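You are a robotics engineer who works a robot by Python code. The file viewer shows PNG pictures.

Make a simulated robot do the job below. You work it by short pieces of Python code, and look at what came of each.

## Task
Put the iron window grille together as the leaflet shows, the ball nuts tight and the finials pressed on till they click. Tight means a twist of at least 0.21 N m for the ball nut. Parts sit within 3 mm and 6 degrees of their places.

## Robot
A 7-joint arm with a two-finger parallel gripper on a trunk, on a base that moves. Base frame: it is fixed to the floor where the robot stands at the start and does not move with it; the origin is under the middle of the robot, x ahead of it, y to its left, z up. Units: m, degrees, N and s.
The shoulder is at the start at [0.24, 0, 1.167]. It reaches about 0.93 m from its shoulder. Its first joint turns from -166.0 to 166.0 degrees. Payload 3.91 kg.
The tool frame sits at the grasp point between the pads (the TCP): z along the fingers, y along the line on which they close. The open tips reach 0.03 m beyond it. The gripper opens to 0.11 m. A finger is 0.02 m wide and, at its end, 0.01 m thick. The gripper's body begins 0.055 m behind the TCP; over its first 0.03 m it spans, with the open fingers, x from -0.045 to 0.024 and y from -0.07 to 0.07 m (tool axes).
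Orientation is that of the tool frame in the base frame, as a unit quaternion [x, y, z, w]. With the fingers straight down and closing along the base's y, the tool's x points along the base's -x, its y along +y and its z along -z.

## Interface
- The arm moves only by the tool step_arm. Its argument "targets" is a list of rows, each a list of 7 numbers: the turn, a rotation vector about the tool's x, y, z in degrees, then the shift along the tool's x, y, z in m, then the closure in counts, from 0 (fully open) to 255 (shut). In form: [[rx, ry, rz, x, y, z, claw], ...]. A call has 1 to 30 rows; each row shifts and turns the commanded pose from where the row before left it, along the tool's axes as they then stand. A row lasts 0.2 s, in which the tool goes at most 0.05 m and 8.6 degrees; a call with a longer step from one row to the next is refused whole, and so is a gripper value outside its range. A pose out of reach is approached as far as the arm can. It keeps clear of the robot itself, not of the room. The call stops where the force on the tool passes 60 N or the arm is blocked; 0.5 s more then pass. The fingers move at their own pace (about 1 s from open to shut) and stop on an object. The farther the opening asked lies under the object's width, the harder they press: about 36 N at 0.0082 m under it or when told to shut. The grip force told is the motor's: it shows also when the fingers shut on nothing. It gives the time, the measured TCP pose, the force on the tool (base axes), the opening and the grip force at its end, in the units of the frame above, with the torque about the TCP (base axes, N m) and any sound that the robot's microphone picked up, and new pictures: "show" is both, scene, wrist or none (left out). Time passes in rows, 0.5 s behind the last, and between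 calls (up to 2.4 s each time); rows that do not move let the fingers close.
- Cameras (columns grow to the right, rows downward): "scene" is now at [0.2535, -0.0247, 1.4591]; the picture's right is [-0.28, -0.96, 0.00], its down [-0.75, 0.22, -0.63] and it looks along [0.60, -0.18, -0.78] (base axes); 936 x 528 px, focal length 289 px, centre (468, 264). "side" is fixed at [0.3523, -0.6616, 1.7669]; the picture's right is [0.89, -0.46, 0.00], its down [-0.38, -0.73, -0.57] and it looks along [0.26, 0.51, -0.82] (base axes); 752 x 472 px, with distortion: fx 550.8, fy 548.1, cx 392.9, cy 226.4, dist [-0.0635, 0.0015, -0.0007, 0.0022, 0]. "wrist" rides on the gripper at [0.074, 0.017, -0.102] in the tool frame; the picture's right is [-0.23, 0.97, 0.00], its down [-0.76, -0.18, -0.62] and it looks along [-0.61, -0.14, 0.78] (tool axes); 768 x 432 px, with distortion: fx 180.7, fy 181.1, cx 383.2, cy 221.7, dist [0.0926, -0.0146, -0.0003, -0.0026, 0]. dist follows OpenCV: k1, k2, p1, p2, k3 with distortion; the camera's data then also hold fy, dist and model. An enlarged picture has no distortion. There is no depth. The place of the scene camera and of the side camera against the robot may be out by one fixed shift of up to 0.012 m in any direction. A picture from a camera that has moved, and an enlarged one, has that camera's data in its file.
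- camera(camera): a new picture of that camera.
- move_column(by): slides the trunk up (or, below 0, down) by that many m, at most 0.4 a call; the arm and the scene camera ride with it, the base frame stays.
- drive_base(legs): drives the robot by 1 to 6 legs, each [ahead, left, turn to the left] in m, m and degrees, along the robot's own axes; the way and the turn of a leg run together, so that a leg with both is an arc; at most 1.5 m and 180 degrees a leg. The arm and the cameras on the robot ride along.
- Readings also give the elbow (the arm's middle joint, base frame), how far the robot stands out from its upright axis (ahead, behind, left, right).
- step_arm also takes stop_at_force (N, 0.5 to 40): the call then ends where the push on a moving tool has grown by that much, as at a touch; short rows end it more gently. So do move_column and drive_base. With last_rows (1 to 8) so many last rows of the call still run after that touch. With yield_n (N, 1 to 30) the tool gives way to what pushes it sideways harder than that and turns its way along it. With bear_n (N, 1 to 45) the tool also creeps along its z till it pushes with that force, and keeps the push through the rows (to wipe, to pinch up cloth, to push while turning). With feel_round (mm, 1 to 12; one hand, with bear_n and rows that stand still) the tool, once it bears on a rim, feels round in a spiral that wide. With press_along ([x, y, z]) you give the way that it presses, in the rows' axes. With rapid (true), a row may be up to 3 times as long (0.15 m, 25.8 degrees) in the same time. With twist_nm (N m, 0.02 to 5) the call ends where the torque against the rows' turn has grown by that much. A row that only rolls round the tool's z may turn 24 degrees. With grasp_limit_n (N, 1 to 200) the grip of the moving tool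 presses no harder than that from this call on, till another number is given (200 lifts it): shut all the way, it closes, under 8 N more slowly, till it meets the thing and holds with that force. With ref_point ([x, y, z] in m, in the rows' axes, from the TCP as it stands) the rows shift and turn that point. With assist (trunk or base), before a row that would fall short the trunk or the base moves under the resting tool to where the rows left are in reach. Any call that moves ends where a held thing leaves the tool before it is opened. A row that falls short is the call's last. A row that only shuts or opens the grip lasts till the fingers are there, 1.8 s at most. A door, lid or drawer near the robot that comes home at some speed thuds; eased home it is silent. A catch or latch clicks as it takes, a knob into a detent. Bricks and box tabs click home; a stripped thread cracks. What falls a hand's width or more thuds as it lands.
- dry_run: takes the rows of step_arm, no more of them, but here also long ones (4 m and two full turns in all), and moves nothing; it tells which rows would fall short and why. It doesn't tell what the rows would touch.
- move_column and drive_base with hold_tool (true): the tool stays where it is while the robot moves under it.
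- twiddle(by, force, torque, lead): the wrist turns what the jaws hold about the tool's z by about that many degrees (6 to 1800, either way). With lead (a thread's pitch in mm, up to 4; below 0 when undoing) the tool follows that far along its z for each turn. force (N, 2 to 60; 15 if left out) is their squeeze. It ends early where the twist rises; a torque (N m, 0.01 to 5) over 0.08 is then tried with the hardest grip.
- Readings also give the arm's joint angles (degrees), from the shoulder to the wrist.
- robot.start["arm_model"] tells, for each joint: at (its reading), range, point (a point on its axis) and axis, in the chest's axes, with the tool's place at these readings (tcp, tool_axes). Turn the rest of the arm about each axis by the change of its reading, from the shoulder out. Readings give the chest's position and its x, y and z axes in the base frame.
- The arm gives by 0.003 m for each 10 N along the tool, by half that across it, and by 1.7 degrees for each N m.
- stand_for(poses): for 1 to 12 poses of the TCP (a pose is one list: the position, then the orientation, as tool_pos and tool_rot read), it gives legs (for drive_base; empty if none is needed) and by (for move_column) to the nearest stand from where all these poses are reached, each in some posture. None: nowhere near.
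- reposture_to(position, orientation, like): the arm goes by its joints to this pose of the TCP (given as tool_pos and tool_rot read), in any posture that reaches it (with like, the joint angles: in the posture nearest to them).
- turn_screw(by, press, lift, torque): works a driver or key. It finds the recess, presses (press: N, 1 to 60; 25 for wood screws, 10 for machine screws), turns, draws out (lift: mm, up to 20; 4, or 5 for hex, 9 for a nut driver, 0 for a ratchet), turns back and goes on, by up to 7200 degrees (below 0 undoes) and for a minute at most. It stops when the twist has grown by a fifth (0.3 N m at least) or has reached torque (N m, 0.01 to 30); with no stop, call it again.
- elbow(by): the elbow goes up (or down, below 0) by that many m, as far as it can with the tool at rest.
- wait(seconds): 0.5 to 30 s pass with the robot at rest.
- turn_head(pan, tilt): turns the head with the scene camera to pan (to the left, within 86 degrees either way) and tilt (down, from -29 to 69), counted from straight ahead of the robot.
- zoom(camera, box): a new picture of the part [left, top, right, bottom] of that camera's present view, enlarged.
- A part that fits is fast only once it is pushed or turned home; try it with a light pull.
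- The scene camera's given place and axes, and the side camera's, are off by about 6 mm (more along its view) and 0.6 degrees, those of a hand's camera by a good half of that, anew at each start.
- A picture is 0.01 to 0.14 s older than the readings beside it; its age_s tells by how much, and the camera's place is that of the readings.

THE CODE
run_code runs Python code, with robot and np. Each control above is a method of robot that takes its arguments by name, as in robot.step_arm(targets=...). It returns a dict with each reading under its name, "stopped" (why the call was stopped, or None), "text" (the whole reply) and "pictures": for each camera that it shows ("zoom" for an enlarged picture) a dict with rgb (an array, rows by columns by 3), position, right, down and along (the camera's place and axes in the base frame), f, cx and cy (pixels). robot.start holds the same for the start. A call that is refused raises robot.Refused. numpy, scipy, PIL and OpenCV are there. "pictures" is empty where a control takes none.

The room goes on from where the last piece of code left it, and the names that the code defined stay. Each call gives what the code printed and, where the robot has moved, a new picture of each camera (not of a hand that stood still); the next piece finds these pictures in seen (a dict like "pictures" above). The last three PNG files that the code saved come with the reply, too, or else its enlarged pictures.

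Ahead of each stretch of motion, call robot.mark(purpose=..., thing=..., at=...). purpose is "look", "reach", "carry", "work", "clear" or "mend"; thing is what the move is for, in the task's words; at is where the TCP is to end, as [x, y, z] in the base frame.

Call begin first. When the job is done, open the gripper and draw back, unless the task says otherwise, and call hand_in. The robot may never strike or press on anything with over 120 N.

Request:
begin()

```text
The code runs in /workdir/runs/start0.
t: 0.0
tool_pos: [0.3963, -0.385, 1.2014]
tool_rot: [0.0, 1.0, 0.0, 0.0]
ft_force: [-0.4, 0.6, -0.7]
moment: [0.0, 0.02, -0.03]
opening: 0.11
finger_force: 0.0
joint angles: [12.2, 102.8, 62.2, 108.0, 67.9, 111.4, 52.4]
elbow: [0.5737, -0.1029, 1.2619]
trunk travel left (down, up): [-0.682, 0.0]
robot x, y, heading: [0.0022, 0.0022, 0.1]
stands out: [0.642, 0.34, 0.34, 0.456]
chest position: [0.1408, -0.0002, 1.1675]
chest axes: [[1.0, 0.0, 0.0], [0.0, 1.0, 0.0], [0.0, 0.0, 1.0]]
head pan, tilt: [-16.5, 51.2]
at 0 s; pictures: scene, wrist, side
```

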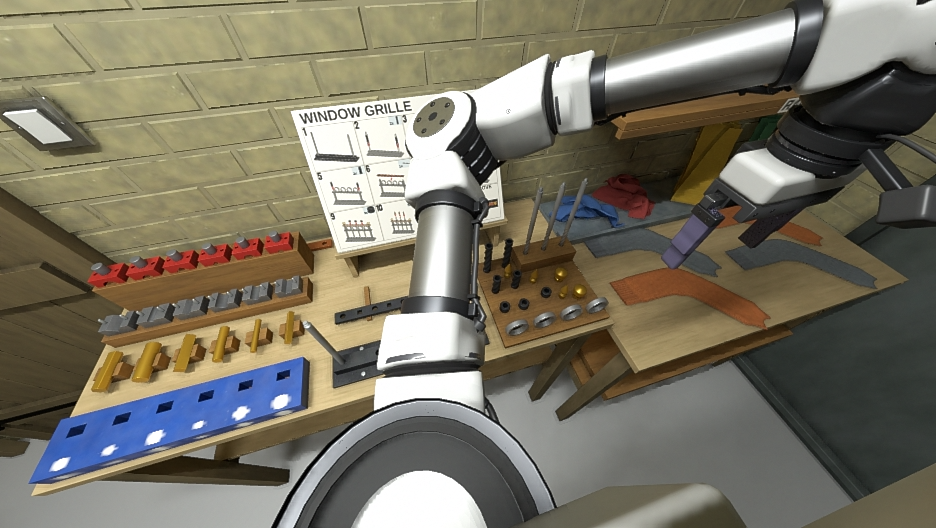

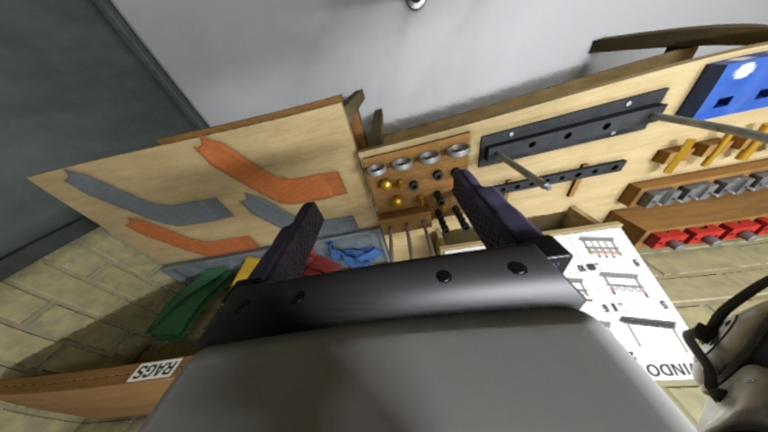

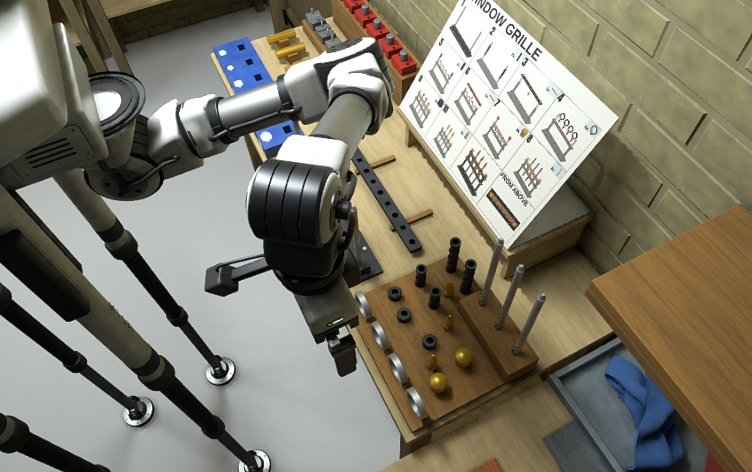

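```python
import numpy as np, cv2
from PIL import Image
print(robot.start.keys())
for k,v in robot.start['pictures'].items():
    print(k,{a:b for a,b in v.items() if a!='rgb'})
print(robot.start['arm_model'])
r=robot.zoom(camera='side',box=[390,0,630,260])
Image.fromarray(r['pictures']['zoom']['rgb']).save('a.png')
print({a:b for a,b in r['pictures']['zoom'].items() if a!='rgb'}, r['pictures']['zoom']['rgb'].shape)
r=robot.zoom(camera='side',box=[340,220,570,440])
Image.fromarray(r['pictures']['zoom']['rgb']).save('b.png')
r=robot.zoom(camera='scene',box=[285,90,445,260])
Image.fromarray(r['pictures']['zoom']['rgb']).save('c.png')
```

```text
dict_keys(['stopped', 'text', 't', 'tool_pos', 'tool_rot', 'ft_force', 'moment', 'opening', 'finger_force', 'joint angles', 'elbow', 'trunk travel left (down, up)', 'robot x, y, heading', 'stands out', 'chest position', 'chest axes', 'head pan, tilt', 'pictures', 'arm_model'])
scene {'position': array([ 0.2535, -0.0247,  1.4591]), 'right': array([-0.2836, -0.959 ,  0.    ]), 'down': array([-0.7469,  0.2209, -0.6271]), 'along': array([ 0.6014, -0.1778, -0.7789]), 'f': 288.9, 'cx': 468.0, 'cy': 264.0, 'age_s': 0.044}
wrist {'position': array([ 0.3248, -0.3691,  1.3028]), 'right': array([ 0.2271,  0.9738, -0.    ]), 'down': array([ 0.7622, -0.1779,  0.6224]), 'along': array([ 0.6061, -0.1414, -0.7828]), 'f': 180.7, 'cx': 383.2, 'cy': 221.7, 'fy': 181.1, 'dist': array([ 0.0926, -0.0146, -0.0003, -0.0026,  0.    ]), 'model': 'radial', 'age_s': 0.024}
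side {'position': array([ 0.3523, -0.6616,  1.7669]), 'right': array([ 0.8886, -0.4586,  0.    ]), 'down': array([-0.3767, -0.7299, -0.5705]), 'along': array([ 0.2616,  0.5069, -0.8213]), 'f': 550.8, 'cx': 392.9, 'cy': 226.4, 'fy': 548.1, 'dist': array([-0.0635,  0.0015, -0.0007,  0.0022,  0.    ]), 'model': 'radial', 'age_s': 0.116}
{'at': [12.19, 102.77, 62.17, 107.96, 67.87, 111.39, 52.44], 'range': [[-164.0, 164.0], [-66.0, 124.0], [-147.0, 147.0], [2.0, 147.0], [-164.0, 164.0], [-115.0, 115.0], [-172.0, 172.0]], 'point': [[0.1, 0.0, 0.1], [0.1, 0.0, 0.0], [0.203, -0.0222, 0.0239], [0.433, -0.1039, 0.0956], [0.3965, -0.205, 0.1501], [0.2576, -0.3857, 0.2394], [0.2576, -0.3857, 0.1694]], 'axis': [[0.0, 0.0, -1.0], [-0.2112, -0.9774, 0.0], [0.9533, -0.206, 0.2211], [0.0925, -0.4975, -0.8625], [-0.5676, -0.7381, 0.3649], [0.7927, -0.6096, 0.0], [-0.0001, -0.0001, -1.0]], 'slides': [False, False, False, False, False, False, False], 'tcp': [0.2575, -0.3857, 0.0344], 'tool_axes': [[-1.0, 0.0, 0.0001], [0.0, 1.0, -0.0001], [-0.0001, -0.0001, -1.0]]}
{'position': array([ 0.3523, -0.6616,  1.7669]), 'right': array([ 0.8886, -0.4586,  0.    ]), 'down': array([-0.3767, -0.7299, -0.5705]), 'along': array([ 0.2616,  0.5069, -0.8213]), 'f': 975.1, 'cx': 164.8, 'cy': 410.9, 'age_s': 0.116} (472, 752, 3)
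at 0 s; pictures: a.png, b.png, c.png
```

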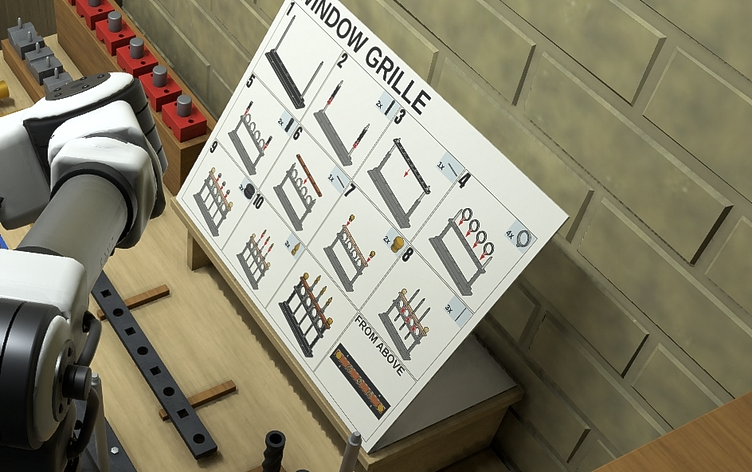

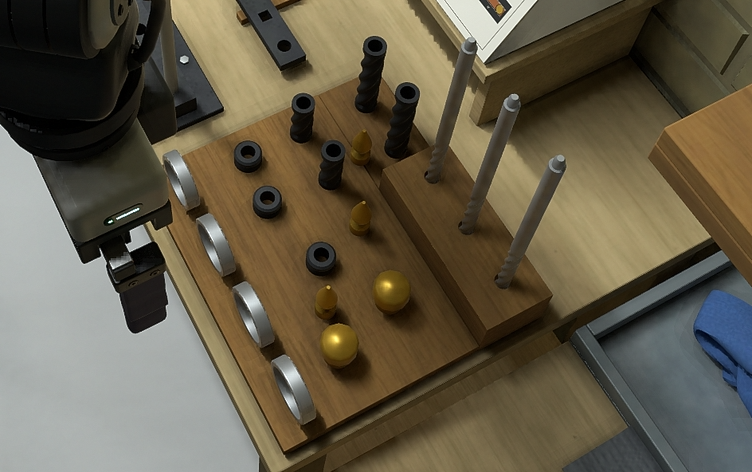

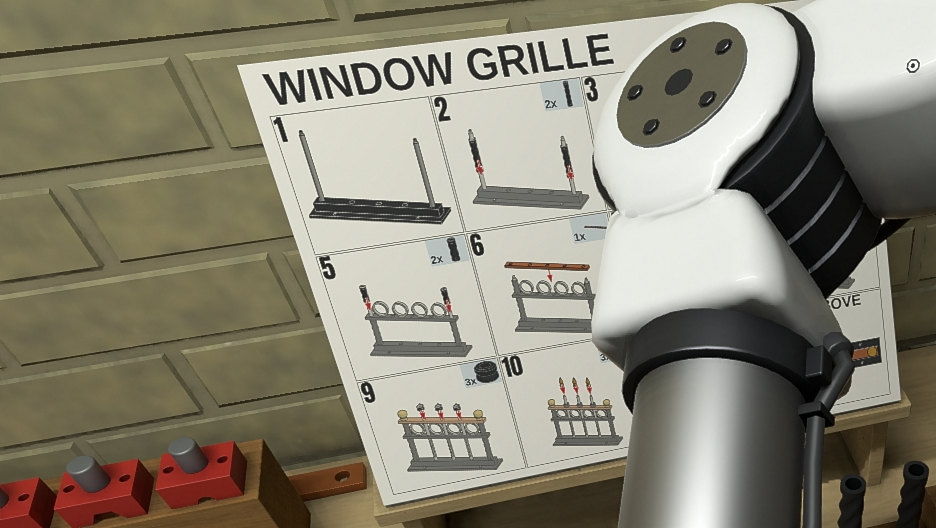

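```python
def Z(cam,box):
    r=robot.zoom(camera=cam,box=[int(b) for b in box])
    return r['pictures']['zoom']
def proj(c,P):
    P=np.atleast_2d(np.array(P,float))-c['position']
    x=P@c['right']/(P@c['along']); y=P@c['down']/(P@c['along'])
    if 'dist' in c and c.get('dist') is not None:
        k1,k2,p1,p2,k3=c['dist']; r2=x*x+y*y
        s=1+k1*r2+k2*r2*r2+k3*r2**3
        x,y=x*s+2*p1*x*y+p2*(r2+2*x*x), y*s+p1*(r2+2*y*y)+2*p2*x*y
    return np.stack([c['cx']+c['f']*x,c['cy']+c.get('fy',c['f'])*y],1).squeeze()
def ray(c,uv):
    u,v=uv
    x=(u-c['cx'])/c['f']; y=(v-c['cy'])/c.get('fy',c['f'])
    if 'dist' in c and c.get('dist') is not None:
        k1,k2,p1,p2,k3=c['dist']; x0,y0=x,y
        for _ in range(50):
            r2=x*x+y*y; s=1+k1*r2+k2*r2*r2+k3*r2**3
            x=(x0-(2*p1*x*y+p2*(r2+2*x*x)))/s; y=(y0-(p1*(r2+2*y*y)+2*p2*x*y))/s
    d=c['along']+x*c['right']+y*c['down']
    return d/np.linalg.norm(d)
def hit(c,uv,z):
    d=ray(c,uv); return c['position']+d*(z-c['position'][2])/d[2]
def tri(obs):
    A=np.zeros((3,3));b=np.zeros(3)
    for c,uv in obs:
        d=ray(c,uv);M=np.eye(3)-np.outer(d,d);A+=M;b+=M@c['position']
    P=np.linalg.solve(A,b)
    return P,[round(float(np.linalg.norm(np.cross(P-c['position'],ray(c,uv)))),4) for c,uv in obs]
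side0=robot.start['pictures']['side']; scene0=robot.start['pictures']['scene']; wrist0=robot.start['pictures']['wrist']
# mosaic of 6x zooms
def mosaic(cam,box,tile=(125,78)):
    out=[]
    l,t,r,b=box
    for y in np.arange(t,b,tile[1]*0.8):
        for x in np.arange(l,r,tile[0]*0.8):
            out.append(Z(cam,[x,y,x+tile[0],y+tile[1]]))
    return out
tiles=mosaic('side',[390,0,625,255])
print(len(tiles), tiles[0]['f'])
# leaflet corners, side zoom picture (a.png)
ca=dict(position=side0['position'],right=side0['right'],down=side0['down'],along=side0['along'],f=975.1,cx=164.8,cy=410.9)
def plane_img(tiles,O,U,V,W,H):
    uu,vv=np.meshgrid(np.linspace(0,1,W),np.linspace(0,1,H))
    P=O+uu[...,None]*U+vv[...,None]*V
    out=np.zeros((H,W,3),np.uint8); best=np.full((H,W),-1e9)
    for t in tiles:
        uv=proj(t,P.reshape(-1,3)).reshape(H,W,2).astype(np.float32)
        h,w=t['rgb'].shape[:2]
        m=np.minimum(np.minimum(uv[...,0],w-1-uv[...,0]),np.minimum(uv[...,1],h-1-uv[...,1]))
        im=cv2.remap(t['rgb'],uv[...,0],uv[...,1],cv2.INTER_CUBIC)
        s=(m>best)&(m>0); out[s]=im[s]; best[s]=m[s]
    return out
cc=dict(position=scene0['position'],right=scene0['right'],down=scene0['down'],along=scene0['along'])
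BL=tri([(ca,(176,197)),(scene0,(340,254))]);BR=tri([(ca,(367,452)),(scene0,(503,220))])
print(BL,BR)
```

```text
15 3221.2
(array([0.78429161, 0.14354589, 0.92246018]), [0.0022, 0.0022]) (array([ 0.78256197, -0.28088578,  0.92527192]), [0.0021, 0.0021])
at 0 s; pictures: 017_zoom.png, 018_zoom.png, 019_zoom.png
```

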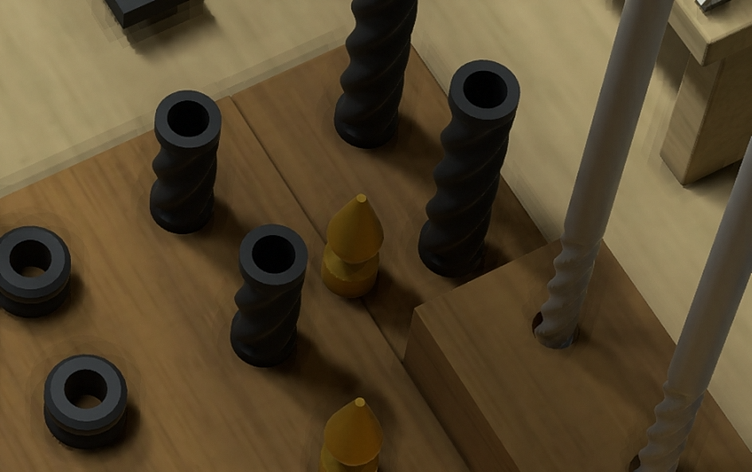

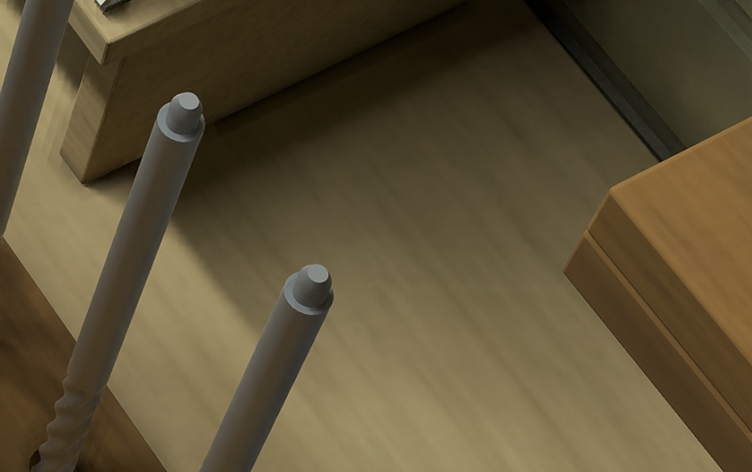

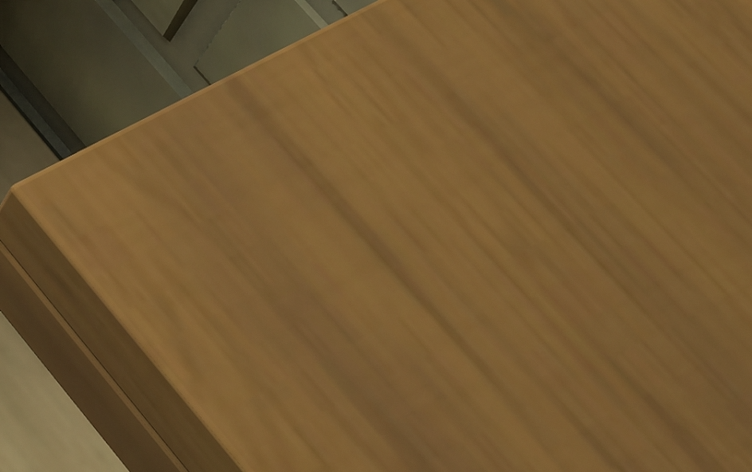

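```python
bl=BL[0];br=BR[0]
# top right corner on the ray, at same y as br
d=ray(ca,(569,217)); tr=ca['position']+d*((br[1]+0.002)-ca['position'][1])/d[1]
print(tr)
U=br-bl;V=br-tr;O=bl-V
print(np.linalg.norm(U),np.linalg.norm(V))
W=2400;H=int(W*np.linalg.norm(V)/np.linalg.norm(U))
leaf=plane_img(tiles,O,U,V,W,H)
Image.fromarray(leaf).resize((1400,int(1400*H/W)),Image.LANCZOS).save('a.png')
Image.fromarray(leaf[int(H*.1):int(H*.7),W//2:]).save('b.png')
Image.fromarray(leaf[int(H*.68):,W//4:]).save('c.png')
```

```text
[ 0.93626197 -0.27888578  1.18044919]
0.4244445035216992 0.2978978494522802
at 0 s; pictures: a.png, b.png, c.png
```

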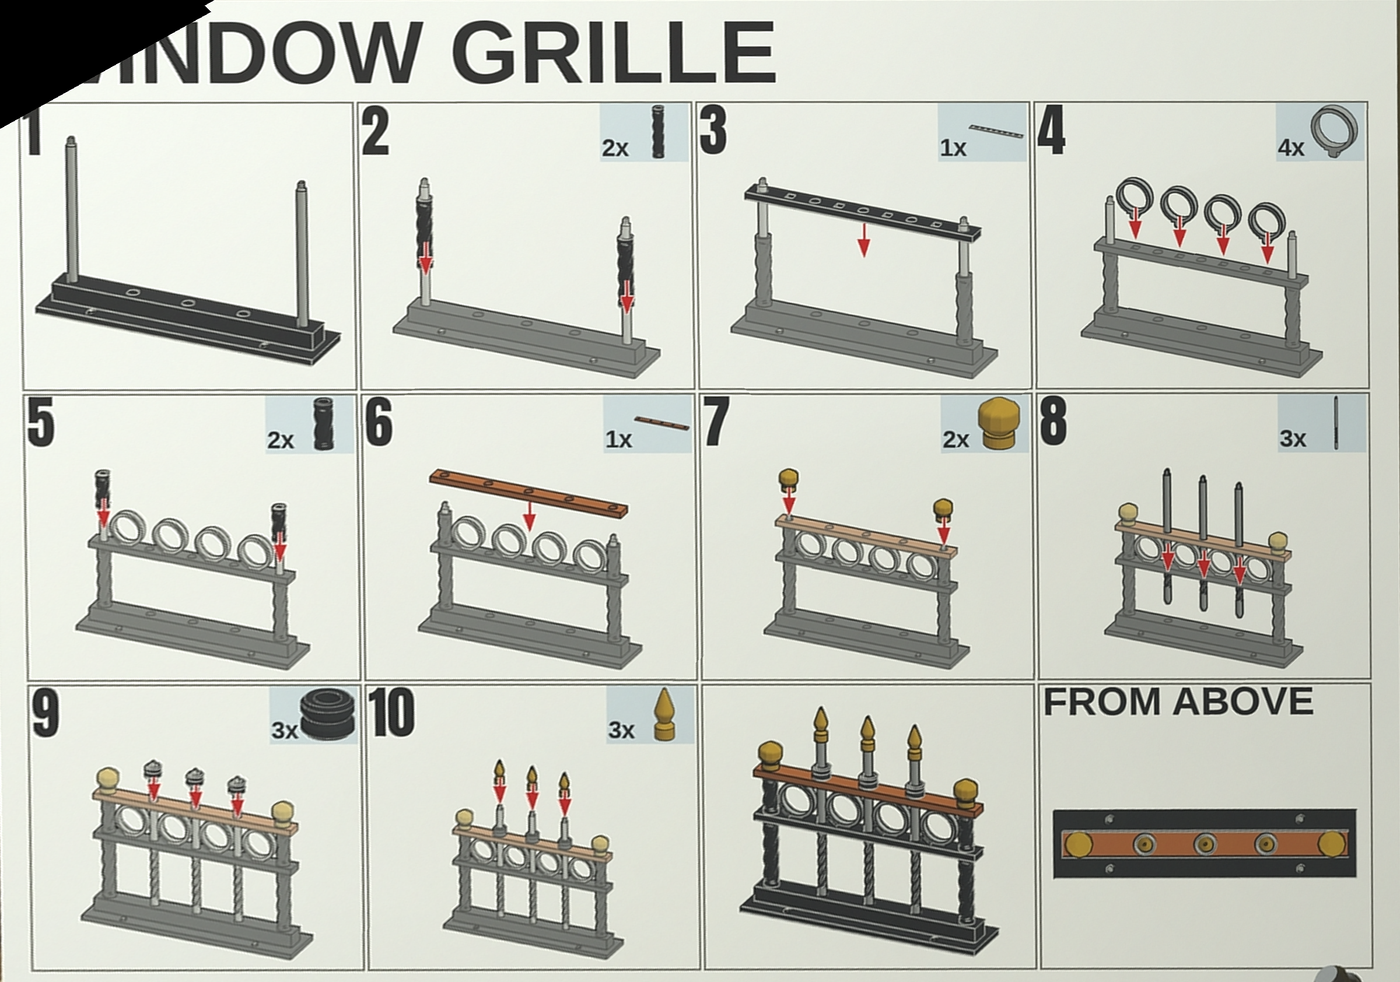

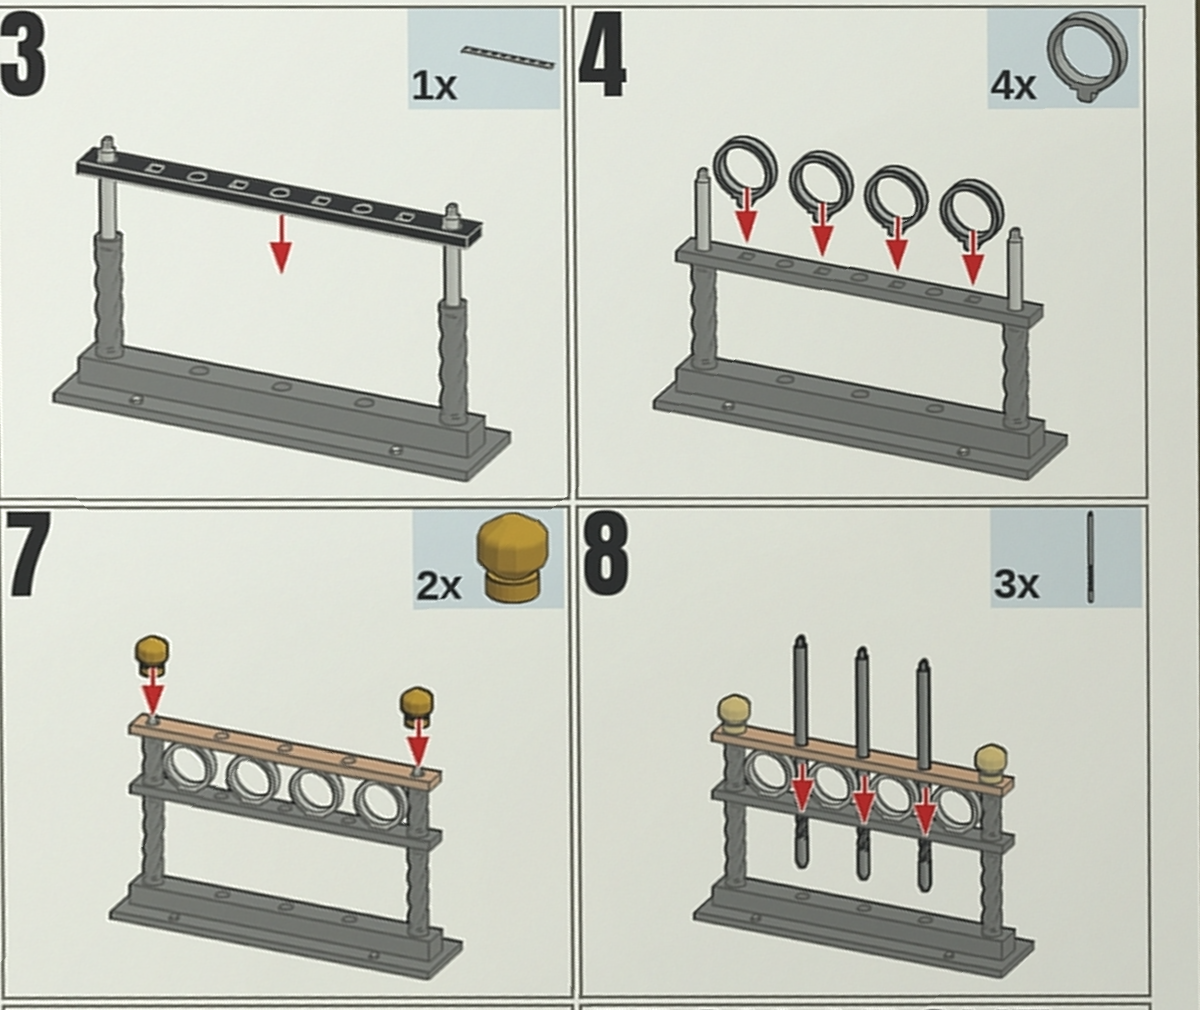

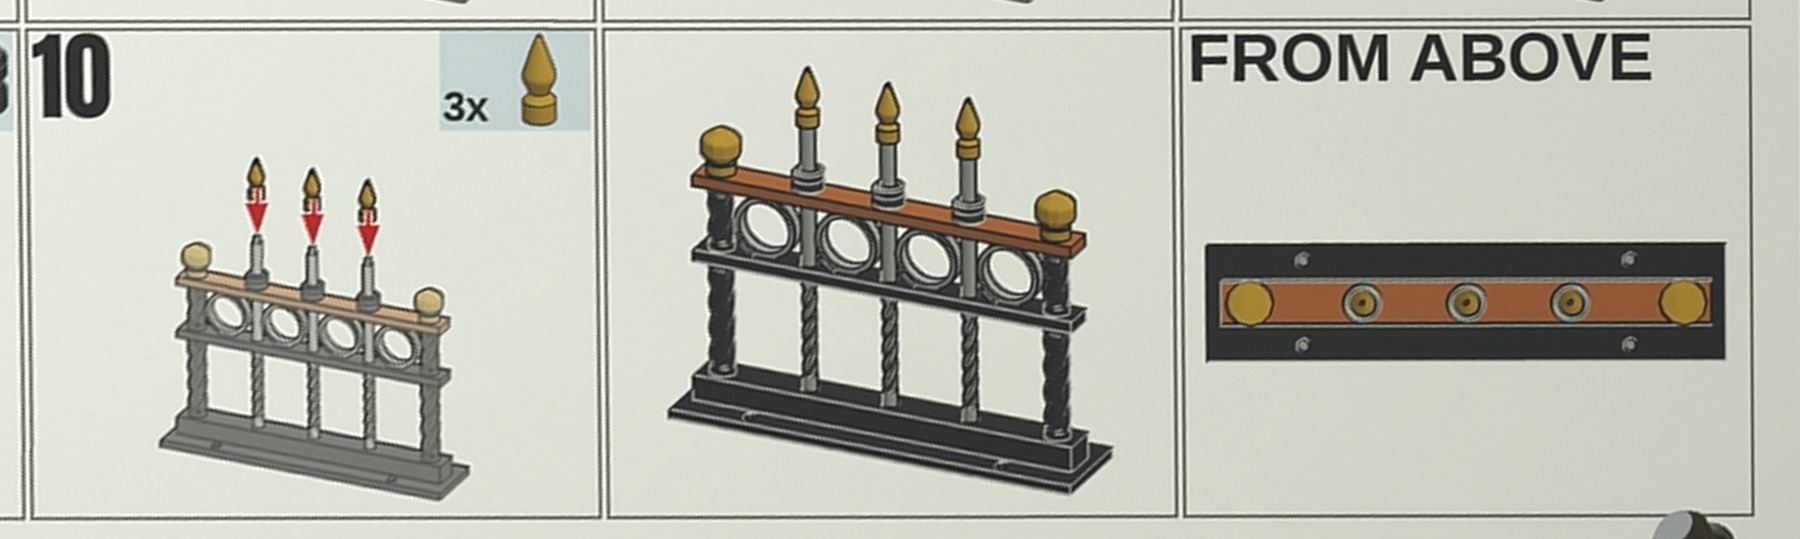

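```python
w1=Z('wrist',[460,70,700,205]);Image.fromarray(w1['rgb']).save('a.png')
w2=Z('wrist',[345,120,505,250]);Image.fromarray(w2['rgb']).save('b.png')
s1=Z('scene',[460,170,640,360]);Image.fromarray(s1['rgb']).save('c.png')
```

```text
at 0 s; pictures: a.png, b.png, c.png
```

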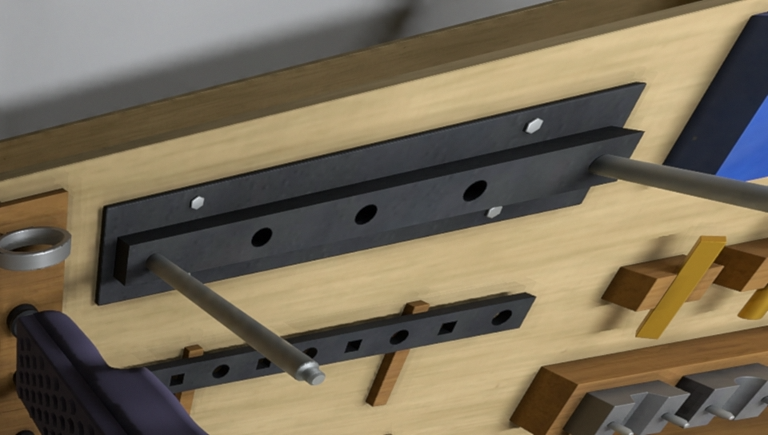

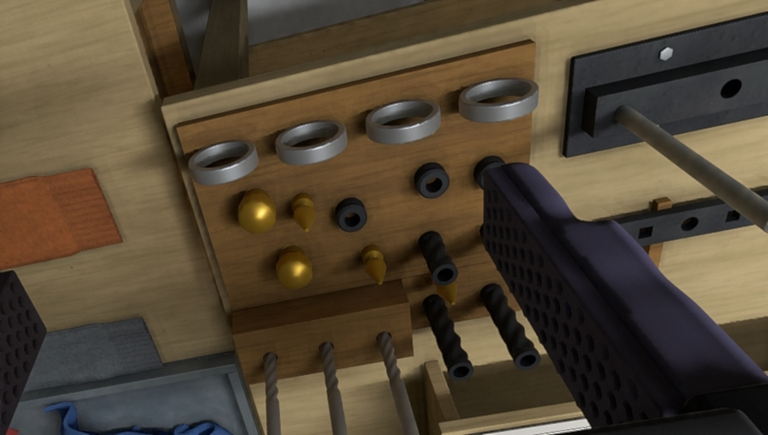

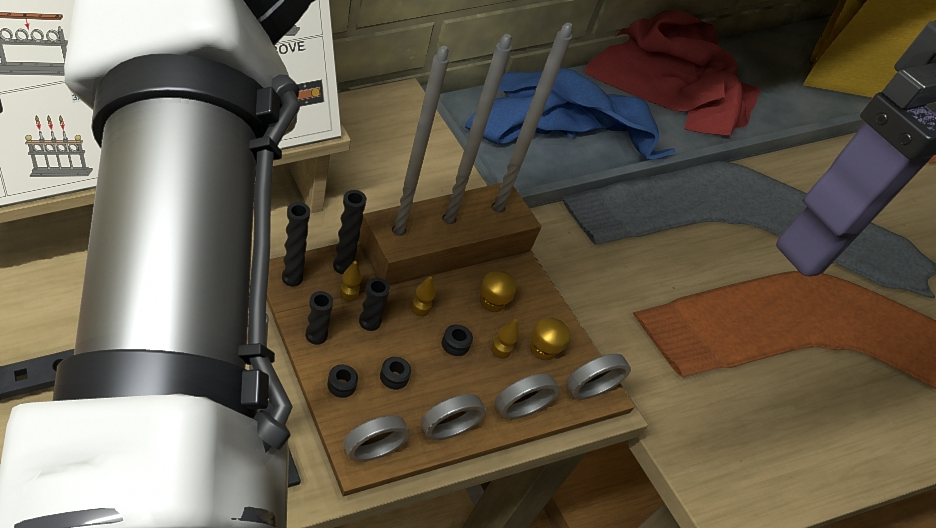

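```python
s2=Z('scene',[280,270,440,400]);Image.fromarray(s2['rgb']).save('a.png')
d1=Z('side',[320,130,480,290]);Image.fromarray(d1['rgb']).save('b.png')
d2=Z('side',[200,0,440,160]);Image.fromarray(d2['rgb']).save('c.png')
```

```text
at 0 s; pictures: a.png, b.png, c.png
```

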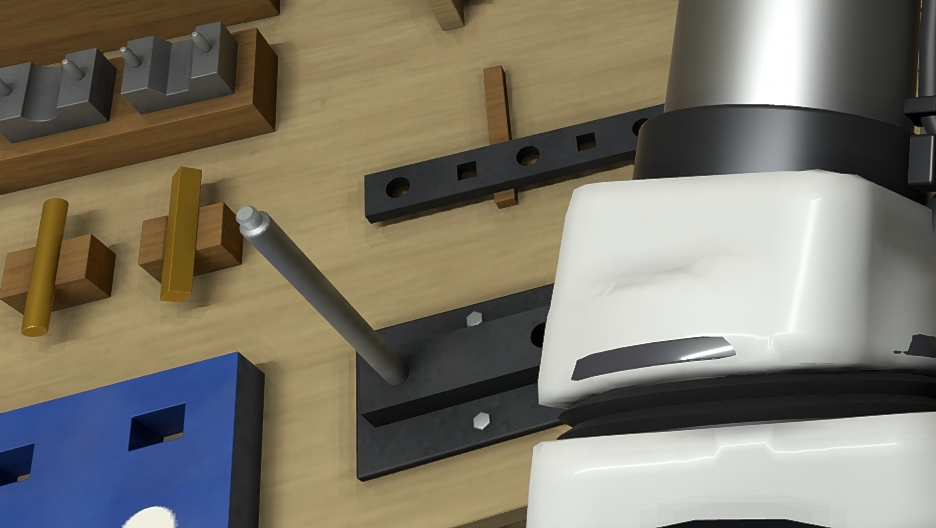

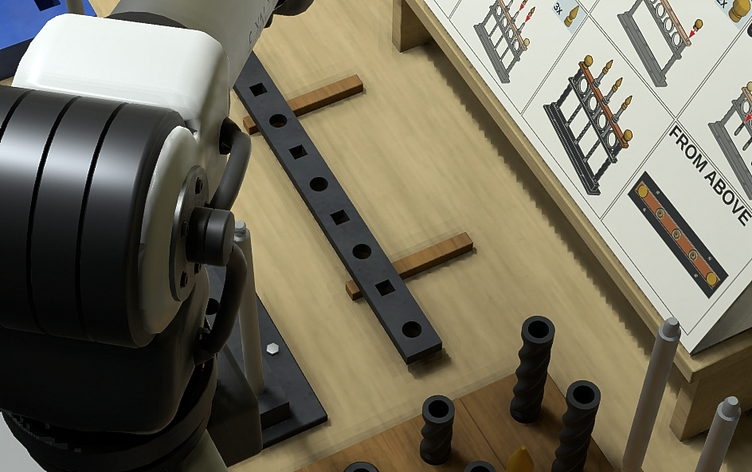

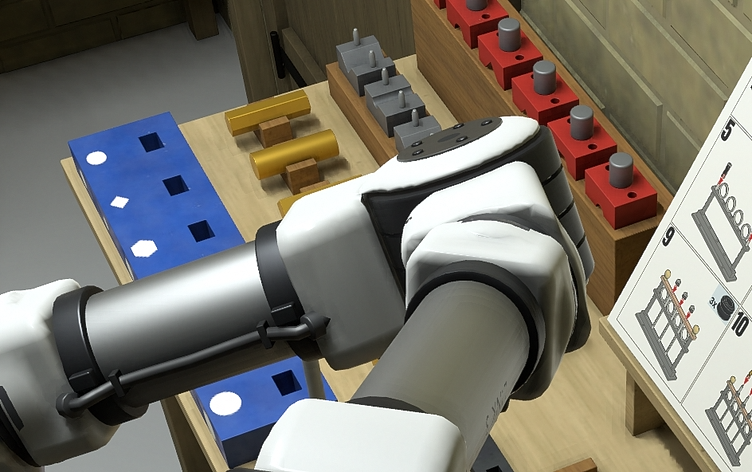

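```python
s3=Z('scene',[270,210,400,300]);Image.fromarray(s3['rgb']).save('a.png')
s4=Z('scene',[60,200,380,380]);Image.fromarray(s4['rgb']).save('b.png')
w3=Z('wrist',[560,150,768,280]);Image.fromarray(w3['rgb']).save('c.png')
```

```text
at 0 s; pictures: a.png, b.png, c.png
```

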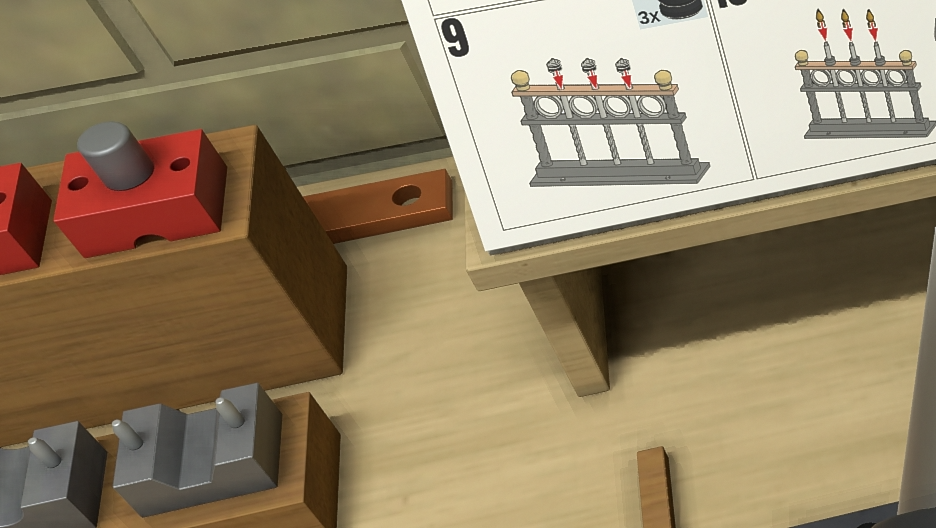

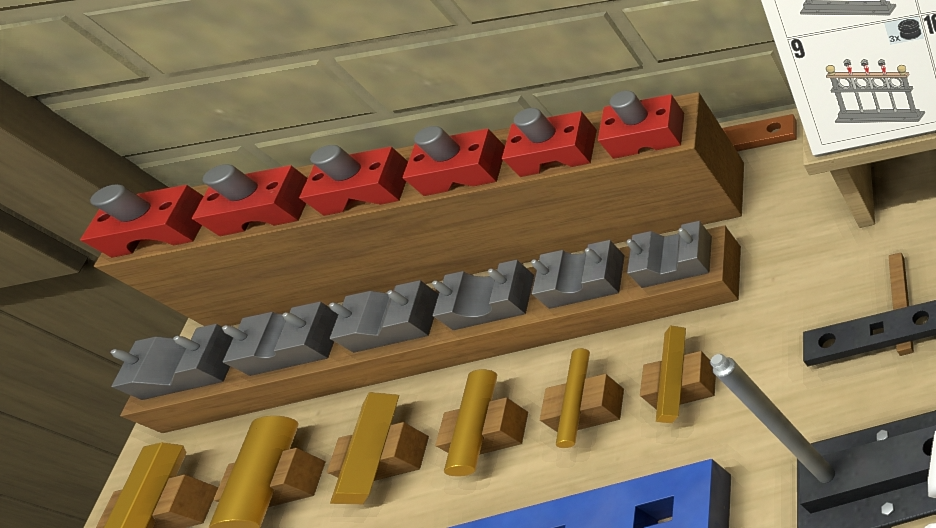

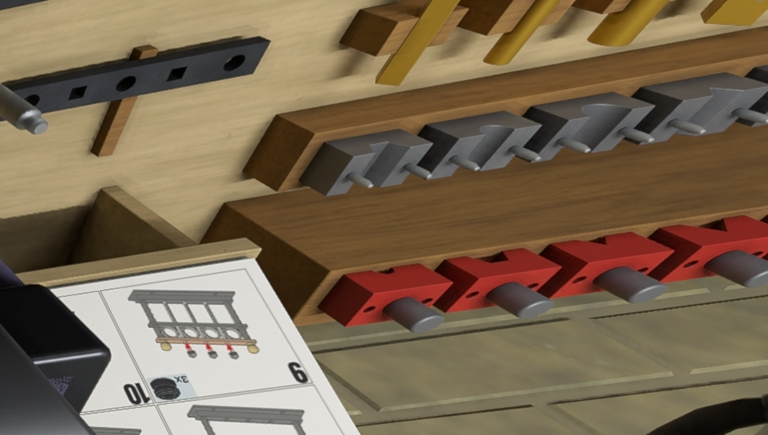

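```python
A1=Z('side',[380,225,505,303]);A2=Z('side',[350,280,475,358]);A3=Z('side',[375,345,500,423]);A4=Z('side',[455,230,580,308]);A5=Z('side',[455,290,580,368])
B1=Z('scene',[470,225,626,313]);B2=Z('scene',[480,270,636,358]);B3=Z('scene',[480,170,636,258])
def stack(ims,name,axis=0):
    Image.fromarray(np.concatenate([i['rgb'] if isinstance(i,dict) else i for i in ims],axis)).save(name)
def up(c,s=2,box=None):
    im=c['rgb']
    if box: im=im[box[1]:box[3],box[0]:box[2]]
    return cv2.resize(im,None,fx=s,fy=s,interpolation=cv2.INTER_CUBIC)
def bright(im,g=0.6): return (255*(im/255.)**g).astype(np.uint8)
stack([bright(A1['rgb']),bright(A2['rgb'])],'a.png');stack([bright(A3['rgb']),bright(A5['rgb'])],'b.png');stack([bright(B1['rgb']),bright(B2['rgb'])],'c.png')
```

```text
at 0 s; pictures: a.png, b.png, c.png
```

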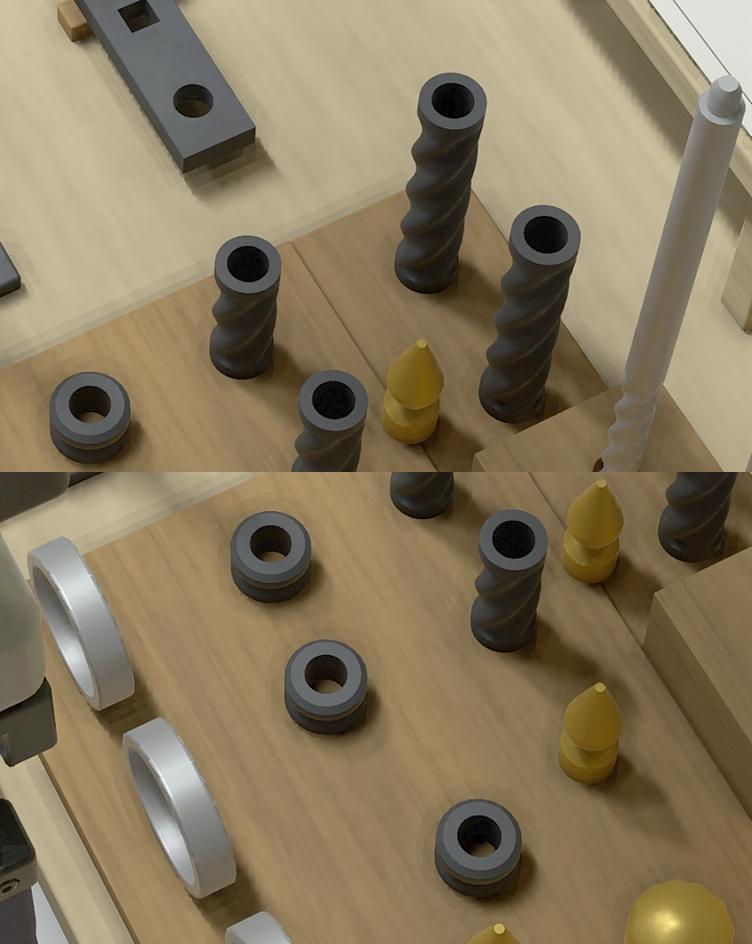

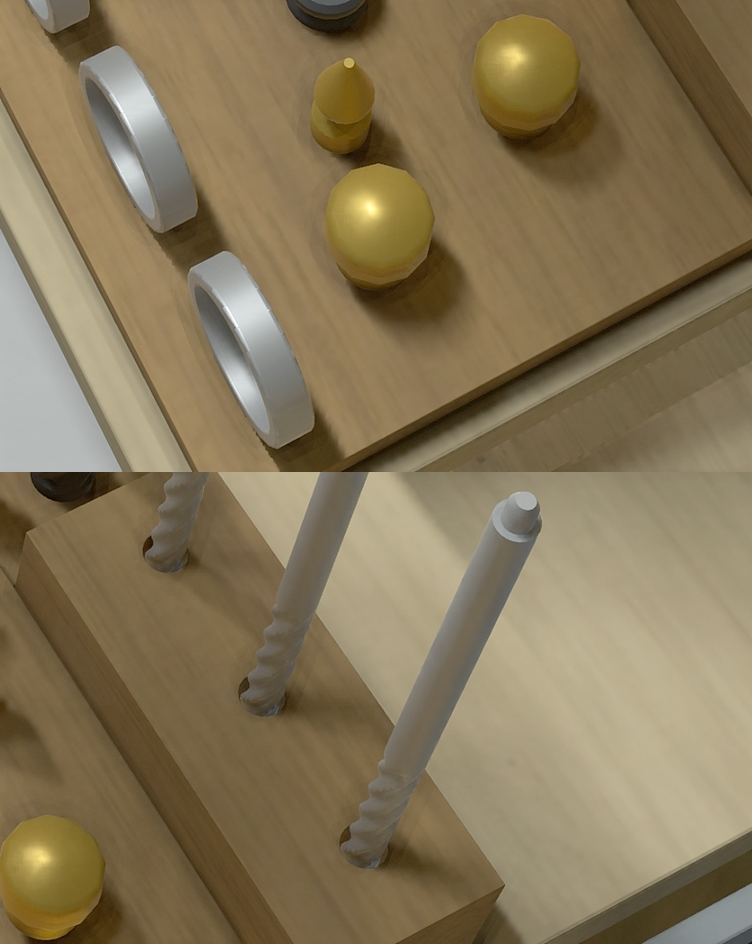

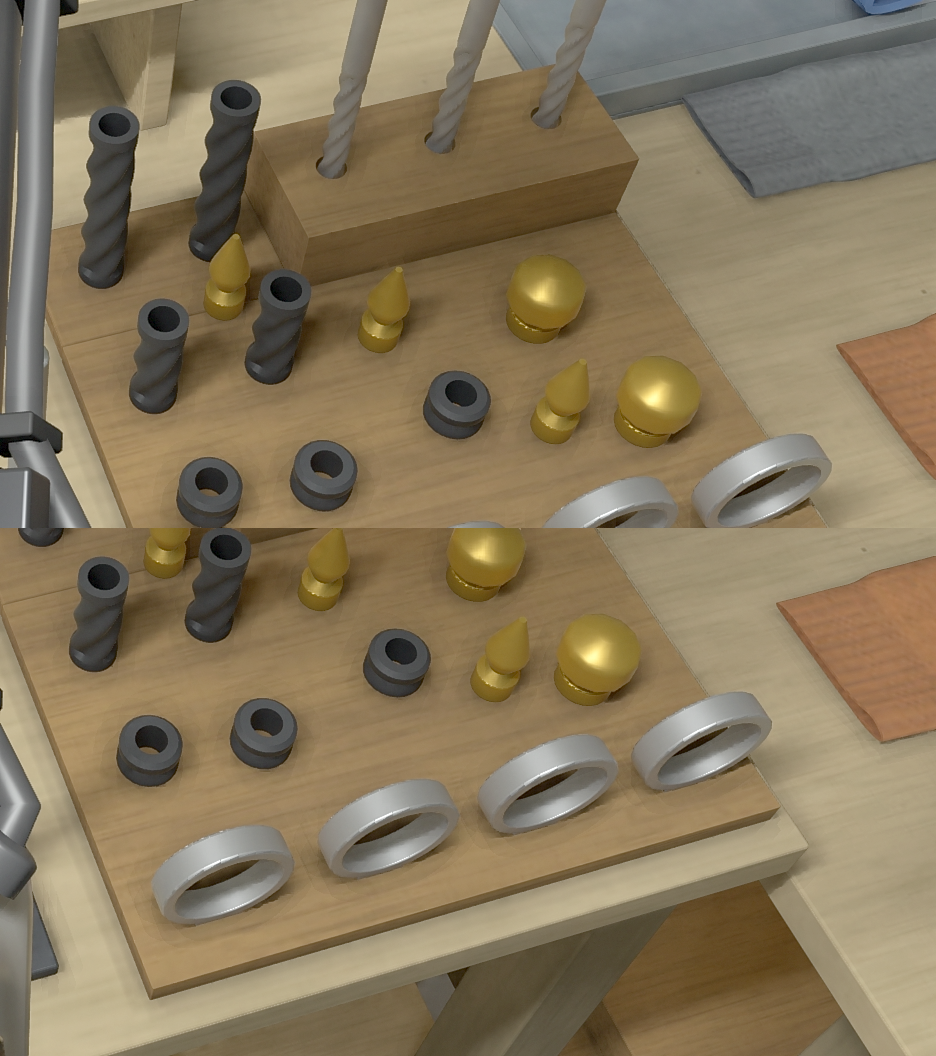

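```python
C1=Z('wrist',[355,135,483,207]);C2=Z('wrist',[360,180,488,252]);C3=Z('wrist',[470,115,598,195]);C4=Z('wrist',[560,80,688,180]);C5=Z('wrist',[640,90,768,162])
stack([bright(C1['rgb']),bright(C2['rgb'])],'a.png');stack([bright(C3['rgb']),bright(C4['rgb'])],'b.png');stack([bright(B3['rgb']),bright(s2['rgb'])],'c.png')
print(C1['rgb'].shape,C1['f'],C3['f'],C4['f'])
```

```text
(435, 768, 3) 1103.6 1013.4 850.2
at 0 s; pictures: a.png, b.png, c.png
```

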